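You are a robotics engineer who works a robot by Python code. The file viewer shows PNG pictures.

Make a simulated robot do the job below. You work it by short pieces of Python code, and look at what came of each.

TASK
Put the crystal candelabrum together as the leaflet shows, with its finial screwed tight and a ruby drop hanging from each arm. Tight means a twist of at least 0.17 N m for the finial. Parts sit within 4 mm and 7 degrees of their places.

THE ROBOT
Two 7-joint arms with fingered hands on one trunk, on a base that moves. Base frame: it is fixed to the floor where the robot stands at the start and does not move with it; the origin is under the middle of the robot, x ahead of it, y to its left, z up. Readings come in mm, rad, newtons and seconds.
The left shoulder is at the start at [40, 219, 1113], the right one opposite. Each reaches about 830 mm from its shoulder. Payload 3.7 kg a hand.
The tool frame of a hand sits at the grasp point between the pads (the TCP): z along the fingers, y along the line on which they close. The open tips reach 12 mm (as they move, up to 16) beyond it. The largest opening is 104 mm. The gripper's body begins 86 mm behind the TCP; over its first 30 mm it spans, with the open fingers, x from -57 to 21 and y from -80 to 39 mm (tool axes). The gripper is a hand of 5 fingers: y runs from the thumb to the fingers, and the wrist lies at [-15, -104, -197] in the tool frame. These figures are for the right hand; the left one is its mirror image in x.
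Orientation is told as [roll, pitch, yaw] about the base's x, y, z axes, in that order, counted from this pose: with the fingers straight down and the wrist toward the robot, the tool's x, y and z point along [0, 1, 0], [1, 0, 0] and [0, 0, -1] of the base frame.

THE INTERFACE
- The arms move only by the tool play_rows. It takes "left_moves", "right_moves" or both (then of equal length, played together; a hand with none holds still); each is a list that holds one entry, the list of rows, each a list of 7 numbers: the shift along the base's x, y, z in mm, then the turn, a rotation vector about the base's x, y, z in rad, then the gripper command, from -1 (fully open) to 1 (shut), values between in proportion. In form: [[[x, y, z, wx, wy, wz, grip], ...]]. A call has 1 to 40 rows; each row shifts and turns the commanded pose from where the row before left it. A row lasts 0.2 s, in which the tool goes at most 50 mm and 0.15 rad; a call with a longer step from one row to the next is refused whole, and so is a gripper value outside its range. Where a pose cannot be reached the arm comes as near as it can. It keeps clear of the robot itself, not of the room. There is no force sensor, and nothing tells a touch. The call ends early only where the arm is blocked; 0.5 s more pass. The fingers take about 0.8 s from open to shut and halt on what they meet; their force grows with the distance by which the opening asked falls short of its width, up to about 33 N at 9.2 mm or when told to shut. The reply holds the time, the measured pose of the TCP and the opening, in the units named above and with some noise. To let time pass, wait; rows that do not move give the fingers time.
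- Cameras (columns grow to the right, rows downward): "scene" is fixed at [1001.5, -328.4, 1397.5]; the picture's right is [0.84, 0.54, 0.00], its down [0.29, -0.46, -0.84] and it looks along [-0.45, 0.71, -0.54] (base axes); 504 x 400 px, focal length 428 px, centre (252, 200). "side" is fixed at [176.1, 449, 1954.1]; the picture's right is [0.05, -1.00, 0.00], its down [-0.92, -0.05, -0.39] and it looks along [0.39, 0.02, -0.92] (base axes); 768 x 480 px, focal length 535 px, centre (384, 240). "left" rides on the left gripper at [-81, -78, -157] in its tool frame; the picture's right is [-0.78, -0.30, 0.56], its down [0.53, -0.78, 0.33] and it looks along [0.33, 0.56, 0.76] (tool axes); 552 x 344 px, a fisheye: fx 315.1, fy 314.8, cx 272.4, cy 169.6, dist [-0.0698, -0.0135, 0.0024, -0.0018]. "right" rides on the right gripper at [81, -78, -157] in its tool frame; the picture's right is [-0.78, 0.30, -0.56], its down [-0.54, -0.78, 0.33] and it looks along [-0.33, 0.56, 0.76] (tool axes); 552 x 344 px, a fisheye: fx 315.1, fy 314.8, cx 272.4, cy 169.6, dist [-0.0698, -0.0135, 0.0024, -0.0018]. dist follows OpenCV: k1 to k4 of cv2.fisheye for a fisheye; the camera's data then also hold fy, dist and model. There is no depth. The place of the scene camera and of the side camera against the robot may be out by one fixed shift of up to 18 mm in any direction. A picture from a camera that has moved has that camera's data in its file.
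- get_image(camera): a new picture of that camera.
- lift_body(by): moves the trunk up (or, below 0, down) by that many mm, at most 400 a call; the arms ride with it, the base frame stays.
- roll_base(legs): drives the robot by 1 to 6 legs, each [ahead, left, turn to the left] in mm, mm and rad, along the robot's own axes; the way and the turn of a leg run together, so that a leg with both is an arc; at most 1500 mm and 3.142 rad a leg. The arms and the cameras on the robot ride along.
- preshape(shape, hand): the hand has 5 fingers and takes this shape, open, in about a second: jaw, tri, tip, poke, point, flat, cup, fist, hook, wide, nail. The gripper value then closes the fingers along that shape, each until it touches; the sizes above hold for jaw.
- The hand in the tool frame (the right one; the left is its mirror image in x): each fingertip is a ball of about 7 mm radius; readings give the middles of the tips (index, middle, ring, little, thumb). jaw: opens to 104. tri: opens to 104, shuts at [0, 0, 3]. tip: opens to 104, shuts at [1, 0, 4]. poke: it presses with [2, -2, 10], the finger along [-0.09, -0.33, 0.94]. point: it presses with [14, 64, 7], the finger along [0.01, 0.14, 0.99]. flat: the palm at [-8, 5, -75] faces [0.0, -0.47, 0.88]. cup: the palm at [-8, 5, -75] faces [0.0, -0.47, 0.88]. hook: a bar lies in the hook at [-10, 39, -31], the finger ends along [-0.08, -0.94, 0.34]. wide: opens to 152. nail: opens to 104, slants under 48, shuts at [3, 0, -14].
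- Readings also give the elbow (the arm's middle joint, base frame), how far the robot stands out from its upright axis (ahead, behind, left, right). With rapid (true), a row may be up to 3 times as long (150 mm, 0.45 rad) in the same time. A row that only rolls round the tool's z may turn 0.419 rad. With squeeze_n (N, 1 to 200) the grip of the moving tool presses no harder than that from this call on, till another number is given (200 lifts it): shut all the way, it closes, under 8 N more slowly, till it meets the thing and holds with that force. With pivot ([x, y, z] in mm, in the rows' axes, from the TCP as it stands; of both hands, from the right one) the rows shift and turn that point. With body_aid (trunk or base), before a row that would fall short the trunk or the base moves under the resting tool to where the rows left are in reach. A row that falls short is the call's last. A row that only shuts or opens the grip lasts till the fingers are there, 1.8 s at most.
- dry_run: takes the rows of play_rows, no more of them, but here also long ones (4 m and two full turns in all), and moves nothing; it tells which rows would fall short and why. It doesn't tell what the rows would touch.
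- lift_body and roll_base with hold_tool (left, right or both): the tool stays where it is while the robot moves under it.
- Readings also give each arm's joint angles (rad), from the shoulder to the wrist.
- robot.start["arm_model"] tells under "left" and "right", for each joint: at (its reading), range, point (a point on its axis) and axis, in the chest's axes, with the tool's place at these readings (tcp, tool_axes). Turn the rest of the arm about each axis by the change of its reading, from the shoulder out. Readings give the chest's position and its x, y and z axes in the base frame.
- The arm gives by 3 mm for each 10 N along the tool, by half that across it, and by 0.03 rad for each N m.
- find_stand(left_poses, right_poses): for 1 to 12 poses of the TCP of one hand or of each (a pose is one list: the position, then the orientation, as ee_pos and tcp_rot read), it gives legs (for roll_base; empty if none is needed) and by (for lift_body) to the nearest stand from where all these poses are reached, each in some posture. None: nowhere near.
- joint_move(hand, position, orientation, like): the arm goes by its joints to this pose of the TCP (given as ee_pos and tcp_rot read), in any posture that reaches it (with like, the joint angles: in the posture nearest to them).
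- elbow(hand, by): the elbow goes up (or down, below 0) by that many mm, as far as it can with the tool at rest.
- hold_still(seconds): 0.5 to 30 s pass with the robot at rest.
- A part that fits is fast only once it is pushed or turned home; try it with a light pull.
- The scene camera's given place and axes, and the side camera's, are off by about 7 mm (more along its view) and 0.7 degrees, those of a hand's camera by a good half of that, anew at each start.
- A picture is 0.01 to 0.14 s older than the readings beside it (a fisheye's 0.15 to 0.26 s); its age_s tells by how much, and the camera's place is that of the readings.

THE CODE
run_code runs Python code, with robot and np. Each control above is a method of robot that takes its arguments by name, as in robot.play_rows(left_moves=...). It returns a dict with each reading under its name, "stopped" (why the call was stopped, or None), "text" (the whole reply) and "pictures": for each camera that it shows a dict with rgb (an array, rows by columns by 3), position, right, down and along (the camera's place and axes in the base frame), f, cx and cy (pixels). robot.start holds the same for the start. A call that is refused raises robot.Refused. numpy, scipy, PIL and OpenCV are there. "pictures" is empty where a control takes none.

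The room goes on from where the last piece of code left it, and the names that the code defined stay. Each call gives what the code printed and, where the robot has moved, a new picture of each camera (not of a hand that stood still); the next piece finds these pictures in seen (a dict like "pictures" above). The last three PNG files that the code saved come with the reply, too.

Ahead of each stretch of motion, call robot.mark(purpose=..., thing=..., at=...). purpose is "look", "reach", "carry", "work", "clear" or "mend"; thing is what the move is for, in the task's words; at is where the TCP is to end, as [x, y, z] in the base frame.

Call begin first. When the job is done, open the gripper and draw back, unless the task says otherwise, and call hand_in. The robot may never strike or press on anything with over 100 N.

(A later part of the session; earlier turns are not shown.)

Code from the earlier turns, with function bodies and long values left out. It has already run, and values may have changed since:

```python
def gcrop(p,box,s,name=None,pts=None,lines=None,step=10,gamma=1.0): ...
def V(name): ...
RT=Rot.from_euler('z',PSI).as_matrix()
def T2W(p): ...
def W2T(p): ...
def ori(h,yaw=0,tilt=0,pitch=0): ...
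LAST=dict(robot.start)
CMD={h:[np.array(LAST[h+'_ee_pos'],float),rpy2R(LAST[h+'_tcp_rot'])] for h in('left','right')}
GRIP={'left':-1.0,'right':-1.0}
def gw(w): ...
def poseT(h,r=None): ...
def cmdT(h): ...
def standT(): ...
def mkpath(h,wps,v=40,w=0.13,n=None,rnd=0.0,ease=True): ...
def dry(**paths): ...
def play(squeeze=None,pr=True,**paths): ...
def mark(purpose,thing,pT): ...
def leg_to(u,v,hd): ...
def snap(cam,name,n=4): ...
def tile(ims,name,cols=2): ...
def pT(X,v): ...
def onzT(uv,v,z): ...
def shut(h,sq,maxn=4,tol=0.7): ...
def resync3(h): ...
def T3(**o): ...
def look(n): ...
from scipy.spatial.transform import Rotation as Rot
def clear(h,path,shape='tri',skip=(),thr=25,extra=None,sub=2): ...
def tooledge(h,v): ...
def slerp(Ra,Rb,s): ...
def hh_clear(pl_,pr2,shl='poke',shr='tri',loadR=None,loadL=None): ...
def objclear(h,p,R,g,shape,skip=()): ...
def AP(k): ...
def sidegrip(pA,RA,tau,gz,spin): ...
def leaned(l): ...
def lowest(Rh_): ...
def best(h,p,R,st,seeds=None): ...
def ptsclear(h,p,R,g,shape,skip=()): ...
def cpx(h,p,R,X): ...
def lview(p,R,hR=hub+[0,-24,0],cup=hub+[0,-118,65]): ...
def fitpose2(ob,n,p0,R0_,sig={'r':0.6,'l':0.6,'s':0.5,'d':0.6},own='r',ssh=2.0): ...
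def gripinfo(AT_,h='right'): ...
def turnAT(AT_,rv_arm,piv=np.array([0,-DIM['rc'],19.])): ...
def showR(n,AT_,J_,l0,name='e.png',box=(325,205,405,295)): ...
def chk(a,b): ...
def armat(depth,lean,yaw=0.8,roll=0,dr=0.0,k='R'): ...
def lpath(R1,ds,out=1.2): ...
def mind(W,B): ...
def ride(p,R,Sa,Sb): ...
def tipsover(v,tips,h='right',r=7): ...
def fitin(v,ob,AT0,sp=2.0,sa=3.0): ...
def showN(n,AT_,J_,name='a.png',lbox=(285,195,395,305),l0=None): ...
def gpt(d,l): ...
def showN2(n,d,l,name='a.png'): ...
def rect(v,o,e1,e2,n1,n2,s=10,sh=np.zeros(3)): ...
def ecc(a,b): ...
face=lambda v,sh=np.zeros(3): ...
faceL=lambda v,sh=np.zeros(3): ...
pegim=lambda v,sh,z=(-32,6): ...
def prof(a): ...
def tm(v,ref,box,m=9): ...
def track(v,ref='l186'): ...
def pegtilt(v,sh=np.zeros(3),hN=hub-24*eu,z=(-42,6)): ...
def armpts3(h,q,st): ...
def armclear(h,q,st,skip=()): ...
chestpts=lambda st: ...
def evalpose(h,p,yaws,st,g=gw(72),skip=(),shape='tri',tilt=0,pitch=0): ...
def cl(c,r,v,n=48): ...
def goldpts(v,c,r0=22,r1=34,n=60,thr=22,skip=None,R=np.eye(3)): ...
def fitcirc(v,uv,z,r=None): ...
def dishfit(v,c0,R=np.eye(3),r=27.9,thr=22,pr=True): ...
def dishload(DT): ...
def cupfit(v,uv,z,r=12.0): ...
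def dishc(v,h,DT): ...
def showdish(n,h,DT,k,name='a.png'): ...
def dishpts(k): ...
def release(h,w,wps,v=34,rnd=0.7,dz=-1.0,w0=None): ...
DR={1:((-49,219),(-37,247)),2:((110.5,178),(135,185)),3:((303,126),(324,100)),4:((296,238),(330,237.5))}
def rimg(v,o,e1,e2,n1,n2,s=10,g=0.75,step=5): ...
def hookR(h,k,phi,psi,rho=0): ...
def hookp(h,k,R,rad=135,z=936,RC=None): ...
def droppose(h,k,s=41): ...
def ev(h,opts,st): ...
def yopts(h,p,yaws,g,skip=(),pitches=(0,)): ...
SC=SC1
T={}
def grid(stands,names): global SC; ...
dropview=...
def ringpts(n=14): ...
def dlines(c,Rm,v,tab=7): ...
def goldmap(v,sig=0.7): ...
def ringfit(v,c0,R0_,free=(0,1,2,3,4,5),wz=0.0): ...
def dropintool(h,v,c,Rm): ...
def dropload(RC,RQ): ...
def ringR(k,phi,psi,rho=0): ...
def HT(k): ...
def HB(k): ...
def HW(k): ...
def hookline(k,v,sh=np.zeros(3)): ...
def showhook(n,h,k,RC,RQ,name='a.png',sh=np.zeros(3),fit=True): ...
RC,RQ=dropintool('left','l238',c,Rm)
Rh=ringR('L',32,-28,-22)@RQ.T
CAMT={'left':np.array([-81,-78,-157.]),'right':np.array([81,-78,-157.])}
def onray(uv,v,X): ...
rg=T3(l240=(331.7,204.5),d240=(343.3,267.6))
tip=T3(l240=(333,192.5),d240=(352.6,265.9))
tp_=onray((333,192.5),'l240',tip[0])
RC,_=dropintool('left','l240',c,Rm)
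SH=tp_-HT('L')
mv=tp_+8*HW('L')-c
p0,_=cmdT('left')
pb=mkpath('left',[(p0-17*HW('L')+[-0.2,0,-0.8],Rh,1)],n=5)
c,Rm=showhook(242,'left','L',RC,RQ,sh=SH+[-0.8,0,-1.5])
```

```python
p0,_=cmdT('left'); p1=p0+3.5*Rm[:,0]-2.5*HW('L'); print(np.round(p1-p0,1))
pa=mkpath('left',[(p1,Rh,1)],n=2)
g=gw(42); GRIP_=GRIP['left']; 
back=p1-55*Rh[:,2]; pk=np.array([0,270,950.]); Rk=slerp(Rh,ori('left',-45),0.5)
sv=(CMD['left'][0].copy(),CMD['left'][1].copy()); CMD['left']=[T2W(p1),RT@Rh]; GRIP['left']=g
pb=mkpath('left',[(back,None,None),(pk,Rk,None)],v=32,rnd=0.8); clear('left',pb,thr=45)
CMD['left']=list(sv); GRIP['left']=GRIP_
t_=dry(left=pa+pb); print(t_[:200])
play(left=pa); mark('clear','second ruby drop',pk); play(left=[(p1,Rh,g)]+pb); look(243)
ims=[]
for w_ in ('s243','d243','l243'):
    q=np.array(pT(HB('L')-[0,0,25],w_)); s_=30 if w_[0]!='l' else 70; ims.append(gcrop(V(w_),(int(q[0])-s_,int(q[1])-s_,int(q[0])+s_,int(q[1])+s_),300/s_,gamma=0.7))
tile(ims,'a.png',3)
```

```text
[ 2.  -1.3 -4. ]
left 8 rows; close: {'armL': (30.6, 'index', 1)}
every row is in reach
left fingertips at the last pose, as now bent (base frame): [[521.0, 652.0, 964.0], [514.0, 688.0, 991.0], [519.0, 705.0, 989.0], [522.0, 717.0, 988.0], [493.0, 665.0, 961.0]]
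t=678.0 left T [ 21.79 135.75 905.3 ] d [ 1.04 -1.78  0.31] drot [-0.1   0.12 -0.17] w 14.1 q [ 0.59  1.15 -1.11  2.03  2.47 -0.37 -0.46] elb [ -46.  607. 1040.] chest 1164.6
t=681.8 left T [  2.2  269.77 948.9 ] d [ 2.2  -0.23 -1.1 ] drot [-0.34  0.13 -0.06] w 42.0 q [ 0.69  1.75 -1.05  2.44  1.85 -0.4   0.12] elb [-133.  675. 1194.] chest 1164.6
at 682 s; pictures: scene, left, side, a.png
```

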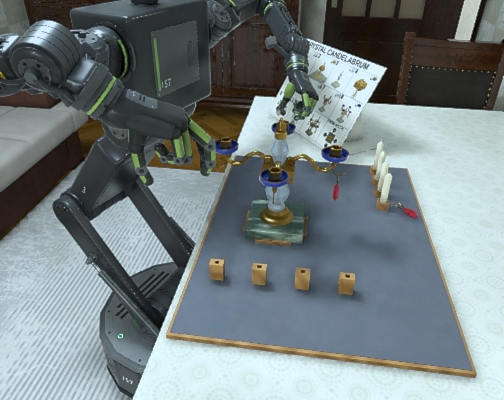

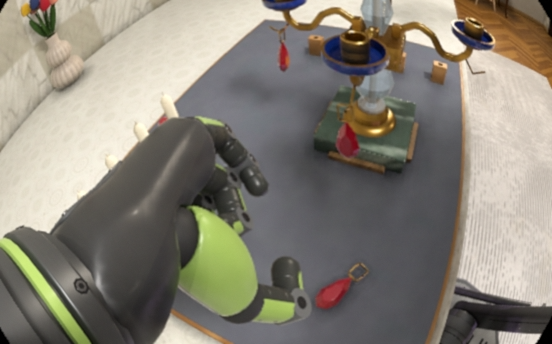

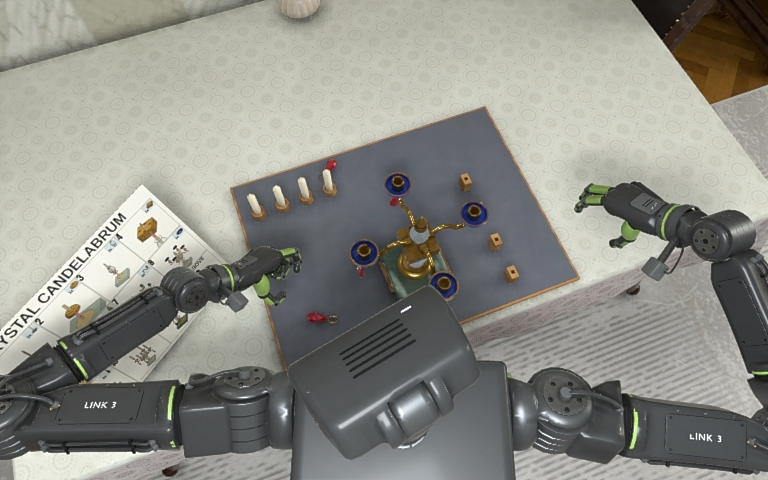

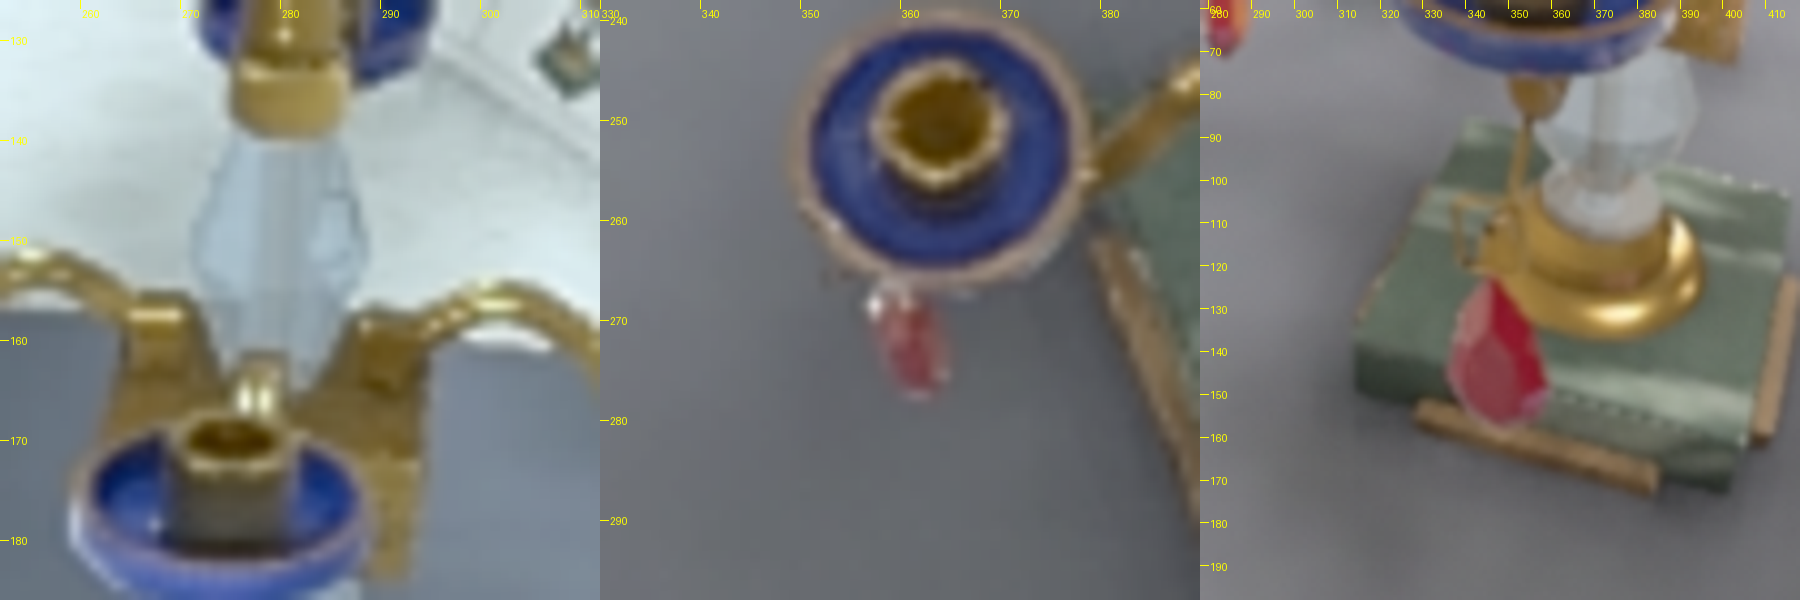

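```python
def hangpts(k): return np.array([[*(HB(k)[:2]),z,r] for z,r in ((930,8),(920,8),(908,8),(897,11),(886,13),(877,10))])
SC['dropF']=hangpts('F'); SC['dropL']=hangpts('L')
SC1=SC; SC2=SC
RCn=np.array([-38,-3,-6.])
L=[]
for phi in (35,50):
    for psi in (0,-15,-30):
        for rho in (0,-22):
            R=ringR('N',phi,psi,rho)@np.diag([1,-1,-1.]); L.append(((phi,psi,rho),HB('N')+[-7,0,1]-R@RCn,R))
T['hN2']=('left',L,2); pg1,yw1=droppose('left',1,37); T['p1n']=('left',[(0,pg1-[0,0,20],ori('left',yw1))],2)
for S in [(u,v,1164,hd) for u in (-560,-640) for v in (-140,-40) for hd in (0,15,30)]:
    print(S,ev('left',T['hN2'][1],S),ev('left',T['p1n'][1],S))
```

```text
(-560, -140, 1164, 0) (0.09, (35, -15, -22), 0.09, (115, 'dishN')) (1.11, 0, 1.11, (128, 'armL'))
(-560, -140, 1164, 15) (0.25, (35, -30, -22), 0.25, (115, 'dishN')) (1.09, 0, 1.09, (128, 'armL'))
(-560, -140, 1164, 30) (0.41, (35, -30, -22), 0.41, (115, 'armN')) (0.61, 0, 0.61, (132, 'armL'))
(-560, -40, 1164, 0) (0.05, (35, -30, -22), 0.05, (114, 'armN')) (0.91, 0, 0.91, (130, 'armL'))
(-560, -40, 1164, 15) (0.23, (50, -30, -22), 0.23, (101, 'dishN')) (1.04, 0, 1.04, (129, 'armL'))
(-560, -40, 1164, 30) (0.38, (50, -30, -22), 0.38, (101, 'dishN')) (0.61, 0, 0.61, (130, 'armL'))
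(-640, -140, 1164, 0) (0.35, (35, -15, -22), 0.35, (113, 'armN')) (0.94, 0, 0.94, (128, 'armL'))
(-640, -140, 1164, 15) (0.51, (35, -15, -22), 0.51, (114, 'armN')) (0.36, 0, 0.36, (130, 'armL'))
(-640, -140, 1164, 30) (0.62, (50, -30, -22), 0.62, (102, 'dishN')) (-0.56, 0, -0.56, None)
(-640, -40, 1164, 0) (0.41, (35, -30, -22), 0.41, (114, 'armN')) (1.18, 0, 1.18, (133, 'armL'))
(-640, -40, 1164, 15) (0.52, (35, -30, -22), 0.52, (115, 'armN')) (0.74, 0, 0.74, (132, 'armL'))
(-640, -40, 1164, 30) (0.39, (35, -30, -22), 0.39, (114, 'dishN')) (-0.27, 0, -0.27, None)
at 682 s; pictures: none, as the robot has not moved
```

```python
SD=(-625,-65,1164,16); S0=standT()
q1=best('left',pg1+[0,0,100],ori('left',yw1),SD,seeds=[LAST['left_joint angles']])[0]; print(q1,best('left',pg1-[0,0,20],ori('left',yw1),SD,seeds=[q1[1]]))
for lab,pp,R in T['hN2'][1]:
    sc,q=best('left',pp,R,SD,seeds=[q1[1]])[0]; print(lab,sc,q,objclear('left',pp,R,gw(40),'tri'))
for f in np.linspace(0,1,6):
    S=tuple(np.array(S0)*(1-f)+np.array(SD)*f)
    pl,Rl_=ride(*cmdT('left'),S0,S); pr_,Rr_=ride(*cmdT('right'),S0,S)
    print(np.round(S),np.round(pl),objclear('left',pl,Rl_,gw(42),'tri'),armclear('left',np.array(LAST['left_joint angles']),S)[0],np.round(pr_),objclear('right',pr_,Rr_,gw(70),'tri'))
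print(leg_to(SD[0],SD[1],SD[3]), np.round(W2T([0,0,0])))
```

```text
(0.84, array([ 1.19,  0.44, -0.97,  1.06,  1.2 , -1.12, -0.24])) [(0.74, array([ 1.01,  0.34, -0.92,  0.85,  1.15, -0.92, -0.42]))]
(35, 0, 0) 0.05 [ 0.24 -0.35 -0.88  1.66 -1.1  -1.65  2.21] (35.3, 'index', 'armN')
(35, 0, -22) 0.19 [ 0.21 -0.21 -0.93  1.75 -1.15 -1.47  1.96] (34.0, 'index', 'armN')
(35, -15, 0) 0.17 [ 0.22 -0.2  -0.87  1.85 -0.88 -1.49  2.03] (33.9, 'index', 'armN')
(35, -15, -22) 0.24 [ 0.19 -0.06 -0.87  1.91 -0.91 -1.25  1.81] (32.3, 'index', 'armN')
(35, -30, 0) 0.24 [ 0.24 -0.04 -0.82  1.98 -0.57 -1.34  1.87] (32.5, 'index', 'armN')
(35, -30, -22) 0.31 [ 0.21  0.07 -0.78  1.99 -0.57 -1.03  1.62] (30.6, 'index', 'armN')
(50, 0, 0) 0.02 [ 0.4  -0.38 -0.88  1.64 -0.9  -1.93  2.02] (34.0, 'index', 'armN')
(50, 0, -22) 0.16 [ 0.36 -0.24 -0.93  1.78 -0.92 -1.74  1.72] (34.1, 'index', 'armN')
(50, -15, 0) 0.17 [ 0.4  -0.23 -0.89  1.83 -0.7  -1.82  1.86] (34.5, 'thumb', 'armN')
(50, -15, -22) 0.31 [ 0.38 -0.07 -0.92  1.93 -0.66 -1.61  1.61] (33.1, 'index', 'armN')
(50, -30, 0) 0.29 [ 0.46 -0.04 -0.89  1.96 -0.41 -1.72  1.77] (33.6, 'index', 'armN')
(50, -30, -22) 0.46 [ 0.45  0.11 -0.9   2.02 -0.35 -1.44  1.53] (31.4, 'index', 'armN')
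[-349.  185. 1165.  -21.] [ -0. 270. 950.] (89.0, 'index', 'armL') (186, 'leaflet') [-133. -287. 1082.] (171.4, 'index', 'dishR')
[-404.  135. 1164.  -14.] [-69. 265. 950.] (98.6, 'index', 'dishL') (212, 'dishL') [-128. -305. 1082.] (180.2, 'index', 'dishR')
[-459.   85. 1164.   -6.] [-144.  257.  950.] (132.7, 'index', 'dishL') (240, 'dishL') [-129. -315. 1082.] (186.4, 'index', 'dishR')
[-514.   35. 1164.    1.] [-225.  247.  950.] (189.6, 'index', 'dishL') (290, 'dishL') [-135. -319. 1082.] (190.9, 'index', 'dishR')
[-570.  -15. 1164.    9.] [-310.  233.  950.] (239.5, 'index', 'dishN') (351, 'dishN') [-147. -316. 1082.] (195.6, 'index', 'dishR')
[-625.  -65. 1164.   16.] [-400.  214.  950.] (290.7, 'index', 'dishN') (400, 'dishN') [-167. -308. 1082.] (201.5, 'middle', 'dishR')
[-270.00617703473694, -267.08108339096253, 0.6526036763096978] [-733. -113.    0.]
at 682 s; pictures: none, as the robot has not moved
```

```python
SD=(-630,-70,1164,16); mark('reach','third ruby drop',pg1-[0,0,20])
r=robot.roll_base(legs=[leg_to(SD[0],SD[1],SD[3])]); print(r['stopped']); LAST.update(r); resync3('left'); resync3('right')
print(np.round(standT(),1),np.round(cmdT('left')[0],1),np.round(poseT('left')[0],1),LAST['left_joint angles']); look(244)
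tile([dropview(1,'l243',795),dropview(1,'d244',795),dropview(1,'l220',795)],'a.png',2)
```

```text
None
[-627.6  -74.8 1164.2   16.7] [-402.2  207.3  955.3] [-403.   206.8  950. ] [0.688, 1.749, -1.047, 2.442, 1.829, -0.403, 0.136]
at 685 s; pictures: scene, right, left, side, a.png
```

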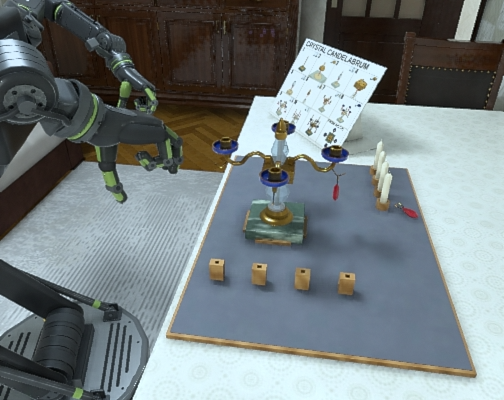

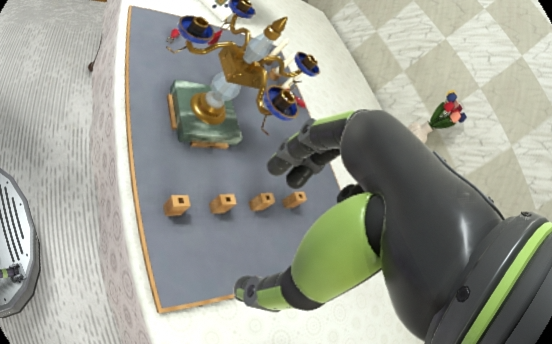

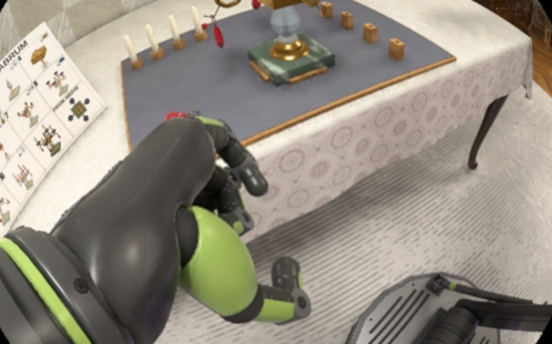

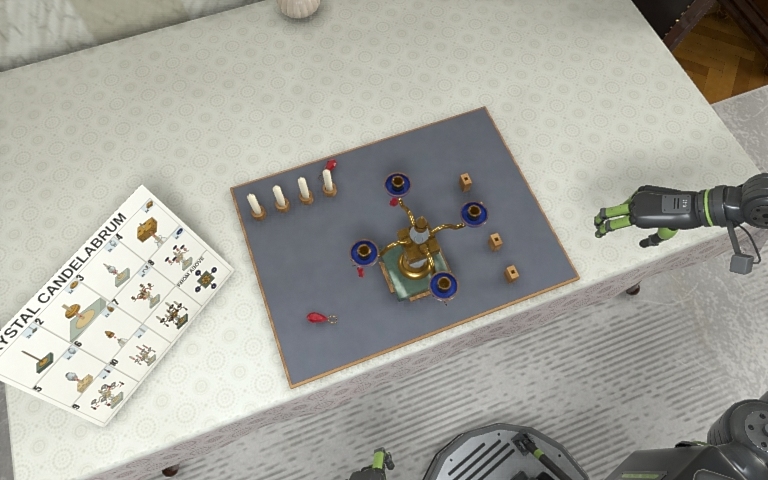

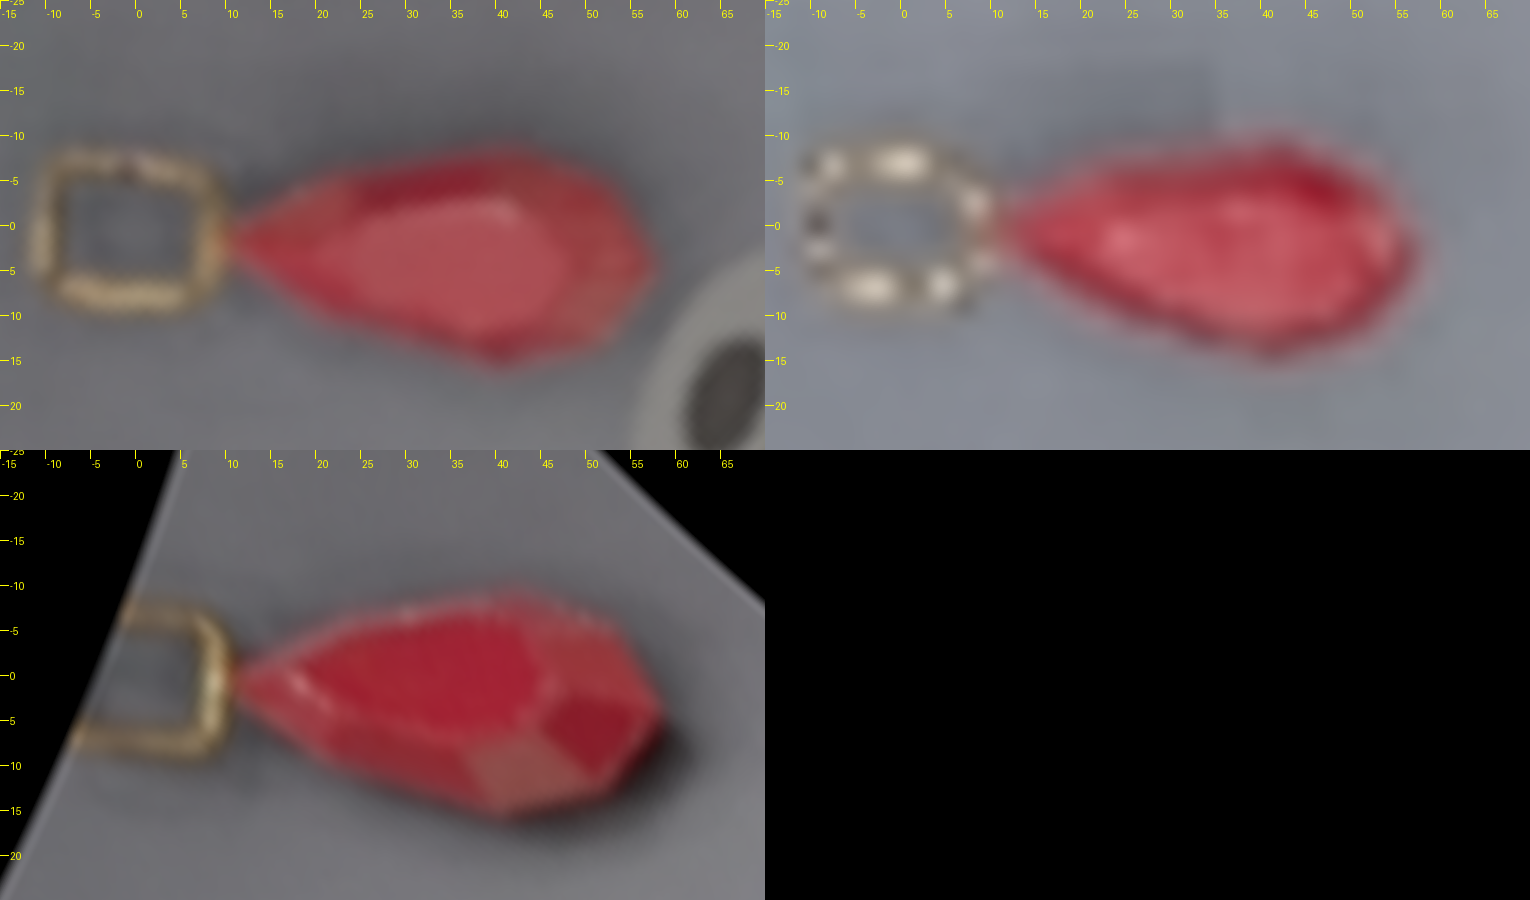

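```python
print(LAST['left_fingertips'])
r=robot.dry_run(left_moves=[[[0,0,0,0,0,0,GRIP['left']]]]); print(r['text'])
print(LAST['left_ee_pos'] if 'left_ee_pos' in LAST else [k for k in LAST if 'left' in k])
```

```text
[[-1.2, 29.3, -13.3], [8.7, -3.8, -47.0], [24.8, -7.2, -55.1], [36.0, -7.4, -61.8], [-0.5, -29.0, -15.2]]
every row is in reach
left fingertips at the last pose, as now bent (base frame): [[193.0, 441.0, 970.0], [152.0, 457.0, 991.0], [145.0, 473.0, 990.0], [140.0, 485.0, 991.0], [137.0, 427.0, 966.0]]
[167.1, 427.9, 950.0]
at 685 s; pictures: scene, side
```

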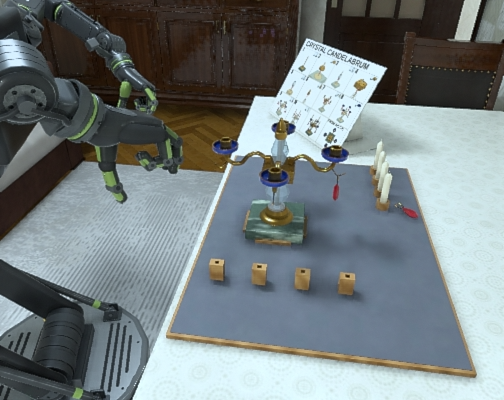

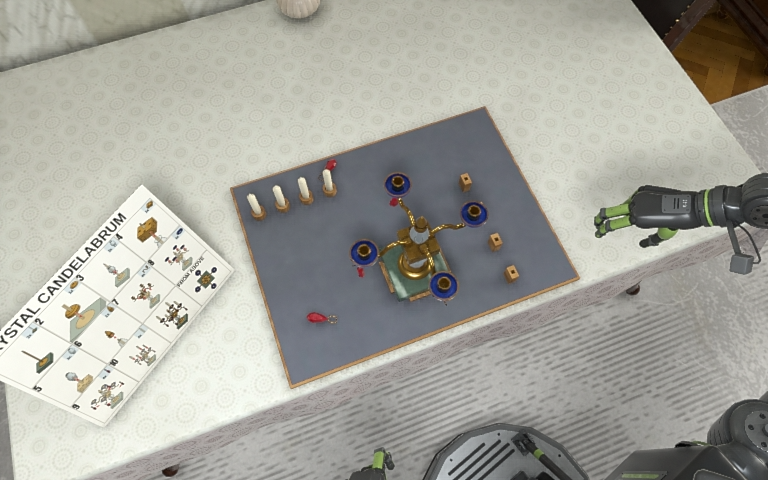

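```python
def setdrop(k,s0,l0,ang):
    r_=np.array(DR[k][0],float); a_=np.array(DR[k][1],float)-r_; a_/=np.linalg.norm(a_); b_=np.array([a_[1],-a_[0]])
    r2=r_+s0*a_+l0*b_; a2_=np.cos(np.radians(ang))*a_+np.sin(np.radians(ang))*b_; DR[k]=(tuple(r2),tuple(r2+30*a2_))
setdrop(1,-0.6,0.3,3.9); pg1,yw1=droppose('left',1,37.6); print(pg1,yw1)
Rd=ori('left',yw1,0,1.2); pre=np.r_[pg1[:2],826]
pb=mkpath('left',[((-110,250,905),Rd,gw(35)),(pre,Rd,gw(35))],v=38,rnd=1.0); clear('left',pb,thr=45); t_=dry(left=pb); print(t_[:100])
if 'every row' in t_:
    play(left=pb+[pb[-1]]); look(245); print(LAST['left_fingertips'],np.round(tooledge('left','l245')[0],2))
    dropview(1,'l245',794.5,s=12).save('a.png')
```

```text
[-31.83 251.8  802.  ] -27.098590513648162
left 13 rows; close: {'mat': (26.5, 'index', 13)}
every row is in reach
left fingertips at the last pose, as now bent (base frame): [[514.0, 621.0, 84
t=688.9 left T [-33.71 250.91 826.8 ] d [-1.88 -0.9   0.8 ] drot [-0.05 -0.1  -0.02] w 36.0 q [ 1.11  0.38 -1.03  0.87  1.32 -0.93 -0.49] elb [-419.  322. 1030.] chest 1165.3
[[-1.0, 26.1, -13.9], [8.7, -3.8, -47.0], [24.8, -7.2, -55.1], [36.2, -7.6, -61.0], [-2.0, -26.7, -15.0]] [-34.28 251.61 826.14]
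at 689 s; pictures: scene, left, side, a.png
```

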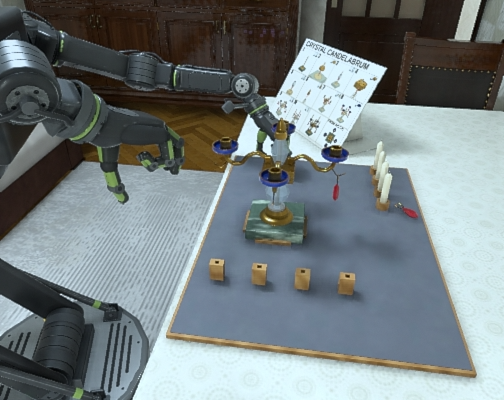

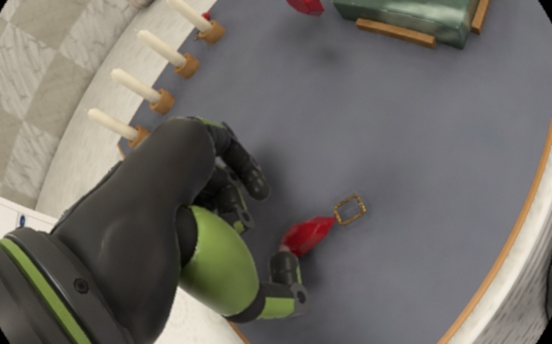

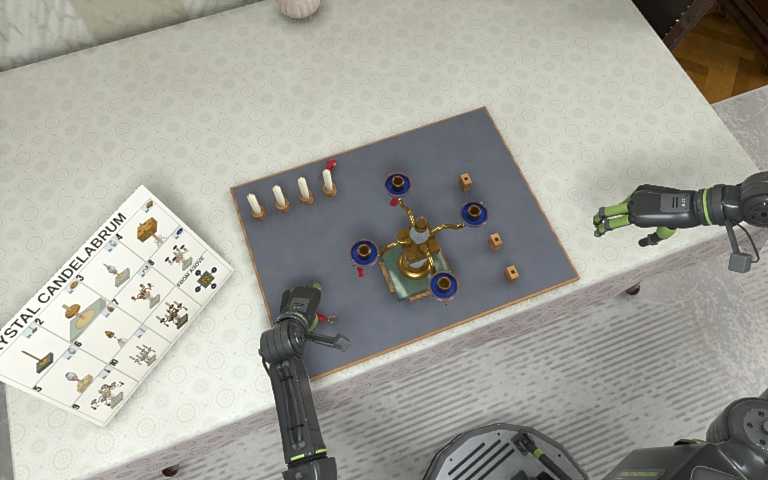

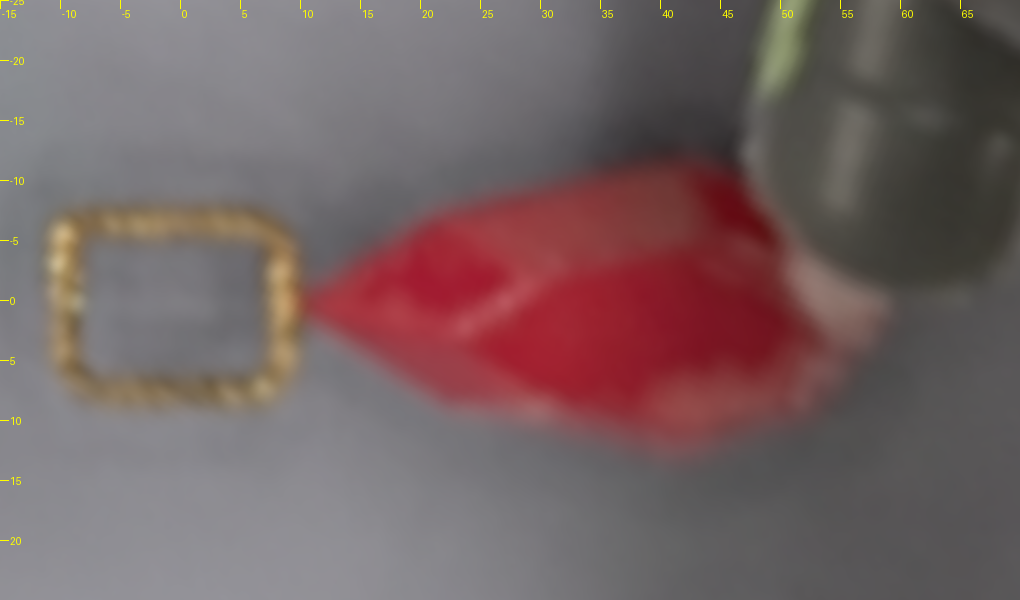

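```python
setdrop(1,-0.5,0.6,0); a1=np.array(DR[1][1],float)-DR[1][0]; a1=np.r_[a1/np.linalg.norm(a1),0]
Rd=ori('left',yw1,0,3.2); P=np.r_[DR[1][0],795]+37.0*a1
off=cmdT('left')[0]-(tooledge('left','l245')[0]*0.7+poseT('left')[0]*0.3); print(off)
tg=P-Rd@np.array([-1.5,0.3,-15])+[off[0],off[1],0]; tg[2]=780.0; print(tg)
pb=mkpath('left',[(tg+[0,0,10],Rd,gw(35))],v=16)[:-1]+[(tg+[0,0,7],Rd,gw(35)),(tg+[0,0,3],Rd,gw(35)),(tg,Rd,gw(35))]
play(left=pb); print(LAST['left_fingertips']); snap('left','l246')
tp,tR=tooledge('left','l246'); Rm0=np.c_[a1,np.cross([0,0,1],a1),[0,0,1]]
c,Rm,sc,rv=ringfit('l246',np.r_[DR[1][0],794.5],Rm0,free=(0,1,5)); print(np.round(tp,1),np.round(tR.T@(c-tp),1),round(sc,1),np.round(rv,1))
tile([gcrop(V(v),(230,160,360,290),6,gamma=0.7) for v in ('l236','l246')],'a.png',2)
```

```text
[ 2.28  0.41 -0.34]
[-28.36 252.05 780.  ]
t=690.6 left T [-28.77 253.05 783.3 ] d [-0.41  1.    3.3 ] drot [ 0.33 -0.11 -0.06] w 36.0 q [ 1.05  0.32 -0.99  0.72  1.35 -0.84 -0.64] elb [-413.  304. 1012.] chest 1164.6
[[-1.0, 26.1, -13.9], [8.7, -3.8, -47.0], [24.8, -7.2, -55.1], [36.2, -7.6, -61.0], [-1.6, -25.6, -15.6]]
[-28.5 253.5 783.1] [-38.9  -1.2 -11.7] 50.9 [ 0.  0. -1.]
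at 691 s; pictures: scene, left, side, a.png
```

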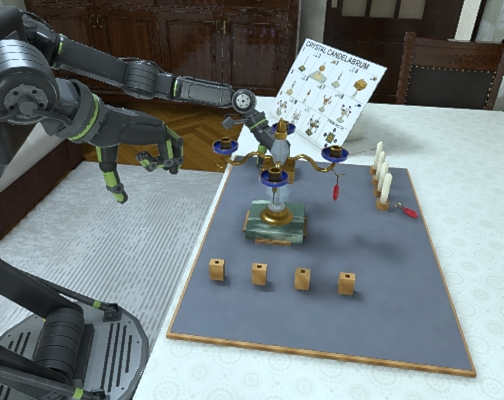

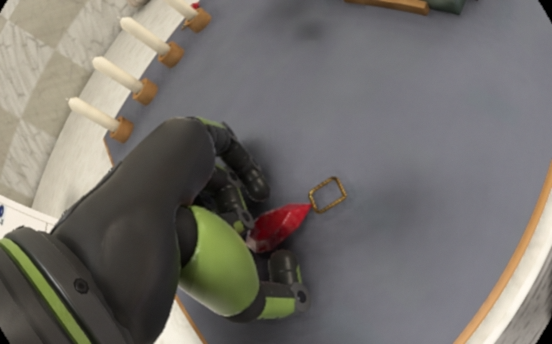

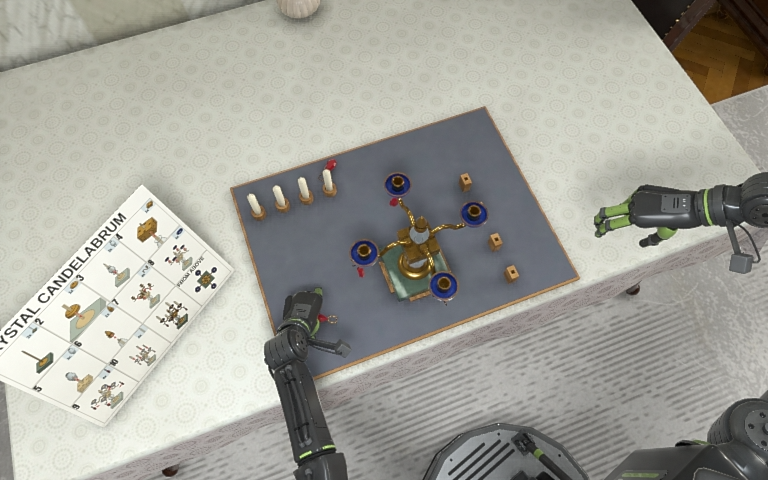

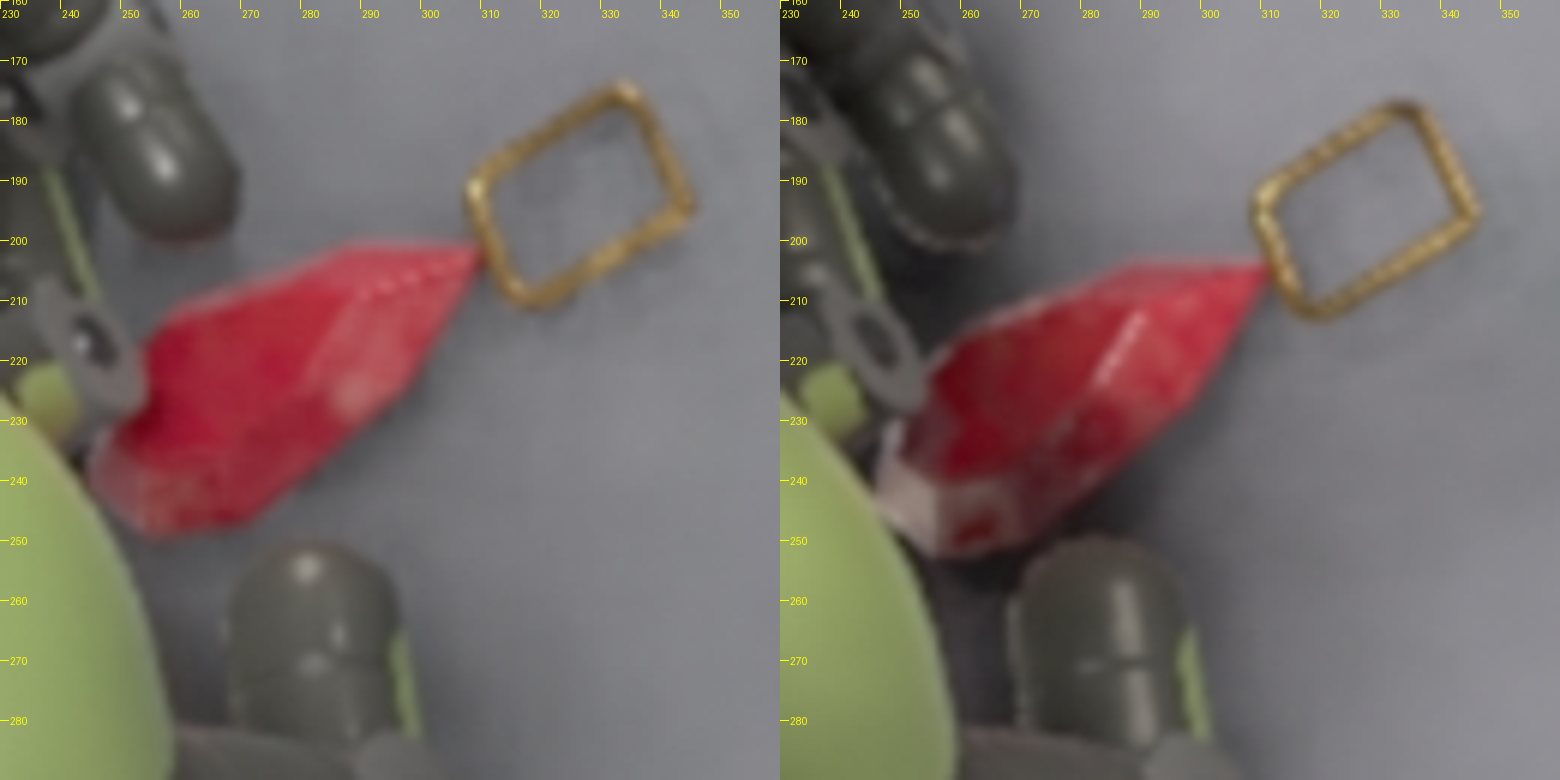

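```python
shut('left',5,maxn=3,tol=1.2)
mark('carry','third ruby drop',(-160,10,915))
p0,_=cmdT('left'); pb=mkpath('left',[(p0+[0,0,26],Rd,1)],v=8); play(left=pb+[pb[-1]]); look(247); print(LAST['left_fingertips'])
v='l247'; tp,tR=tooledge('left',v); c,Rm,sc,rv=ringfit(v,onzT((329,198),v,tp[2]+9),Rm0); print(v,np.round(tR.T@(c-tp),1),round(sc,1),np.round(rv,1))
ims=[gcrop(V('l246'),(230,160,360,290),6,gamma=0.7),gcrop(V(v),(230,160,360,290),6,gamma=0.7,lines=dlines(c,Rm,v)[:2])]
tile(ims,'a.png',2)
```

```text
widths [17.6, 17.6] [[-2.7, 14.5, -13.1], [9.0, -2.8, -57.1], [24.6, -5.2, -63.4], [36.0, -5.6, -68.0], [-2.0, -17.8, -15.8]]
t=692.8 left T [-28.35 253.73 783.8 ] d [0.01 1.68 3.8 ] drot [ 0.33 -0.11 -0.  ] w 17.6 q [ 1.05  0.32 -0.99  0.72  1.36 -0.84 -0.64] elb [-413.  304. 1012.] chest 1165.8
t=694.2 left T [-29.07 252.41 804.9 ] d [-0.7   0.36 -1.1 ] drot [ 0.15  0.04 -0.02] w 18.0 q [ 1.09  0.37 -1.05  0.81  1.37 -0.86 -0.56] elb [-419.  319. 1024.] chest 1162.8
[[-2.9, 14.7, -13.8], [8.5, -2.7, -54.1], [24.9, -5.3, -61.7], [36.2, -7.6, -67.1], [-2.1, -19.3, -15.1]]
l247 [-39.3  -4.4  -9.3] 62.2 [-8.3 -2.  -3. ]
at 694 s; pictures: scene, left, side, a.png
```

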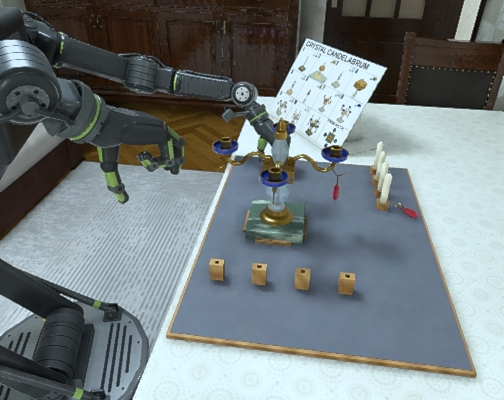

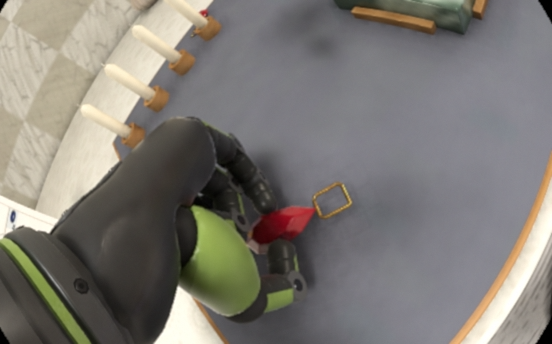

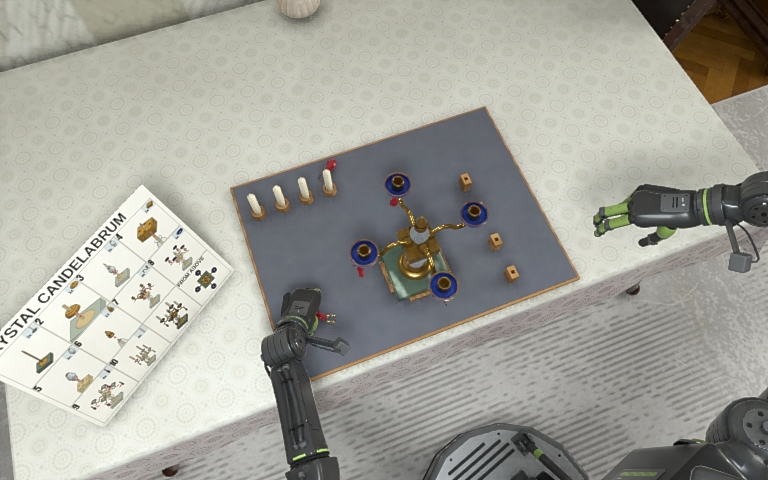

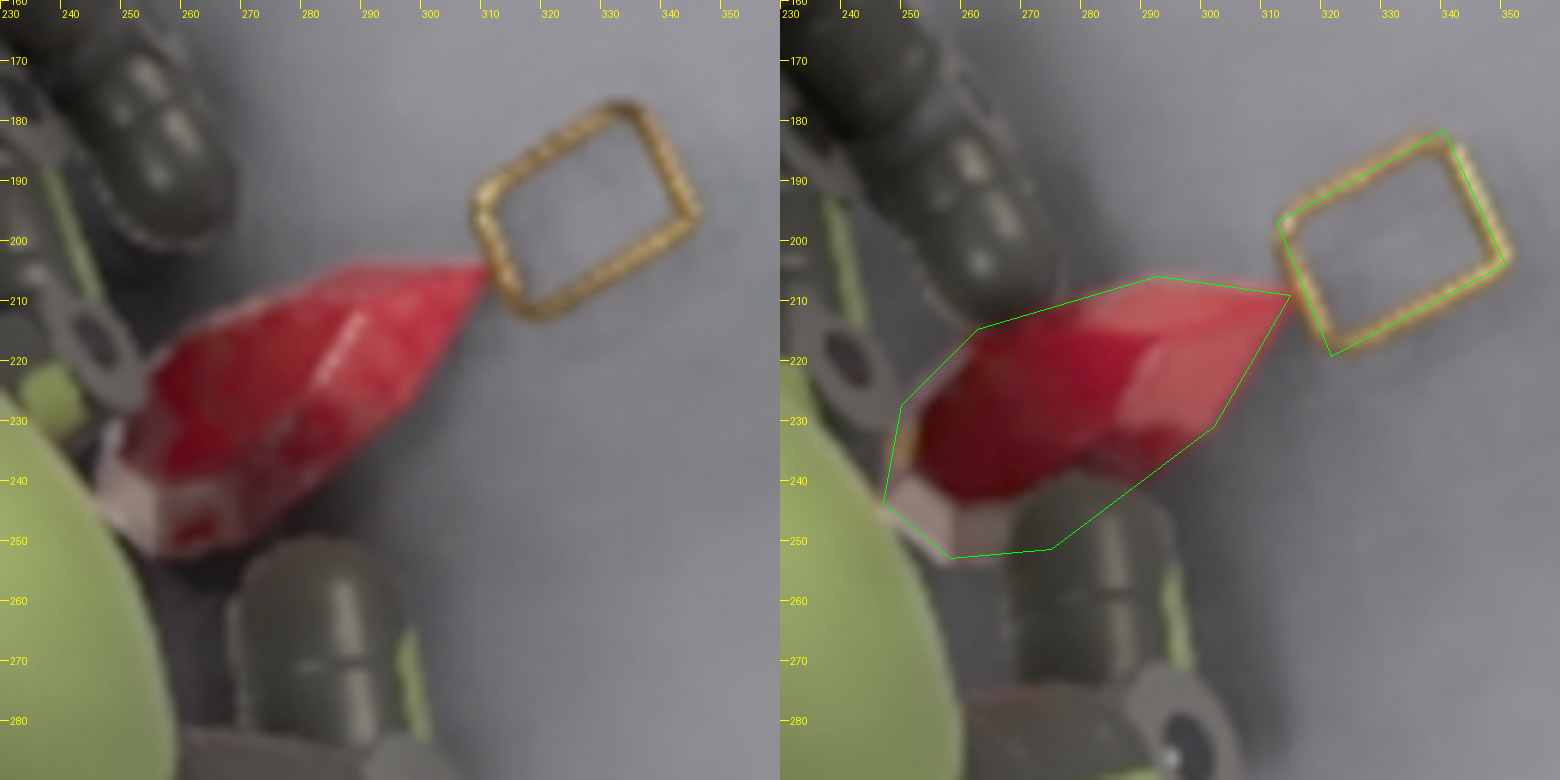

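```python
RC,RQ=dropintool('left','l247',c,Rm); RC=RC+(RC-CAMT['left'])/np.linalg.norm(RC-CAMT['left'])*1.5+[0,-1,0]; print(RC)
RQ=RQ@Rot.from_euler('x',np.radians(-6)).as_matrix()
Rh=ringR('N',42,-30,-22)@RQ.T; app=HT('N')+14*HW('N')-Rh@RC; print(np.round(app,1),'body at',np.round(app+Rh@(RC+37*RQ[:,0]),1))
p0,_=cmdT('left')
wps=[(p0+[-12,-8,55],None,1),((-120,150,905),slerp(Rd,Rh,0.6),1),(app+[-4,35,4],Rh,1),(app,Rh,1)]
pb=mkpath('left',wps,v=26,w=0.13,rnd=0.9); clear('left',pb,extra=dropload(RC,RQ),thr=45); t_=dry(left=pb+[(app-24*HW('N')-[0,0,6],Rh,1)]); print(t_[:300])
q=LAST['left_joint angles']
for i in list(range(0,len(pb),3))+[len(pb)-1]:
    sc,q=best('left',pb[i][0],pb[i][1],standT(),seeds=[q])[0]; print(i,sc,q,armclear('left',q,standT()))
print(hh_clear(pb,[(*cmdT('right'),gw(70))]*len(pb),'tri','tri'))
```

```text
[-38.93  -4.73  -7.96]
[-161.8   22.5  917.6] body at [-168.    24.3  925. ]
left 16 rows; close: {'mat': (9.4, 'middle', 1), 'armN': (7.4, 'load', 16), 'dishN': (21.6, 'load', 16)}
every row is in reach
left fingertips at the last pose, as now bent (base frame): [[480.0, 384.0, 913.0], [439.0, 384.0, 930.0], [423.0, 391.0, 923.0], [412.0, 395.0, 918.0], [465.0, 356.0, 909.0]]
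0 0.76 [ 1.06  0.36 -0.93  0.86  1.27 -0.93 -0.54] ((131, 'dishL'), [-418.0, 315.0, 1019.0])
3 0.88 [ 1.04  0.48 -0.91  1.18  1.18 -0.99 -0.2 ] ((135, 'dishL'), [-443.0, 345.0, 1021.0])
6 0.93 [ 0.89  0.61 -0.88  1.59  0.95 -0.92  0.45] ((153, 'dishL'), [-490.0, 369.0, 997.0])
9 0.6 [ 0.69  0.6  -0.8   1.91  0.55 -1.01  1.08] ((160, 'dishN'), [-522.0, 358.0, 957.0])
12 0.39 [ 0.46  0.37 -0.74  2.13  0.1  -1.24  1.47] ((139, 'dishN'), [-538.0, 285.0, 893.0])
15 0.39 [ 0.38  0.18 -0.78  2.12 -0.12 -1.32  1.52] ((122, 'dishN'), [-537.0, 224.0, 869.0])
15 0.39 [ 0.37  0.17 -0.76  2.12 -0.12 -1.32  1.5 ] ((122, 'dishN'), [-539.0, 220.0, 867.0])
(281.1, 'cam', 'index', 15)
at 694 s; pictures: scene, side
```

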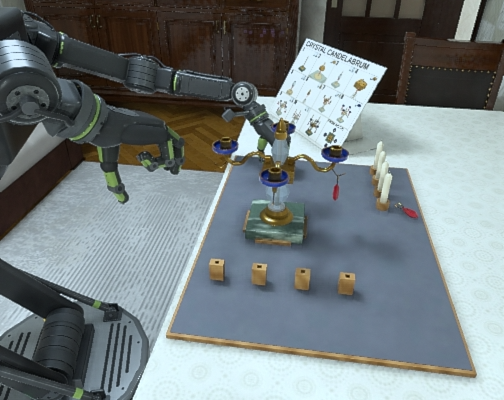

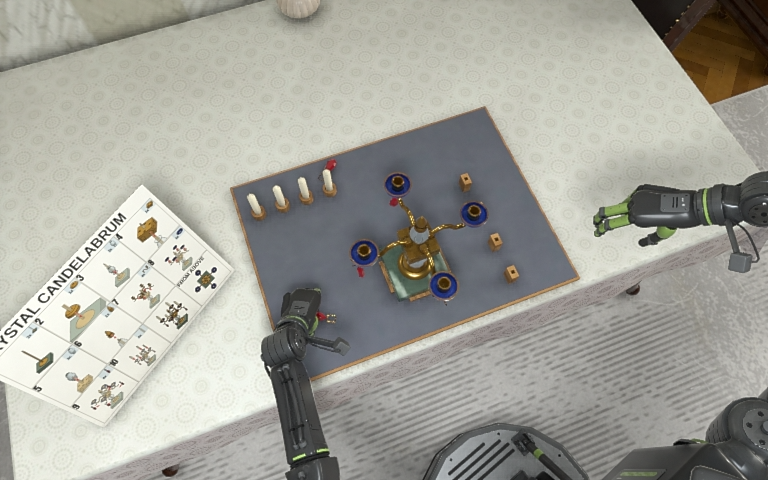

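```python
play(left=pb+[pb[-1]]); look(248); c,Rm=showhook(248,'left','N',RC,RQ)
```

```text
t=697.9 left T [-163.2    23.58  918.3 ] d [-1.42  1.09  0.71] drot [-0.03  0.02 -0.37] w 17.9 q [ 0.48  0.29 -0.9   2.1  -0.09 -1.31  1.68] elb [-524.  264.  891.] chest 1164.6
ring px [332.1 202. ] fit [331.7 202.8] score 70.0 rot [ 0.   0.  -4.2]
tip in ring frame [ -0.8  -6.8 -13.3] wire dir [-0.05  0.45  0.89] w 17.9
at 698 s; pictures: scene, left, side, a.png
```

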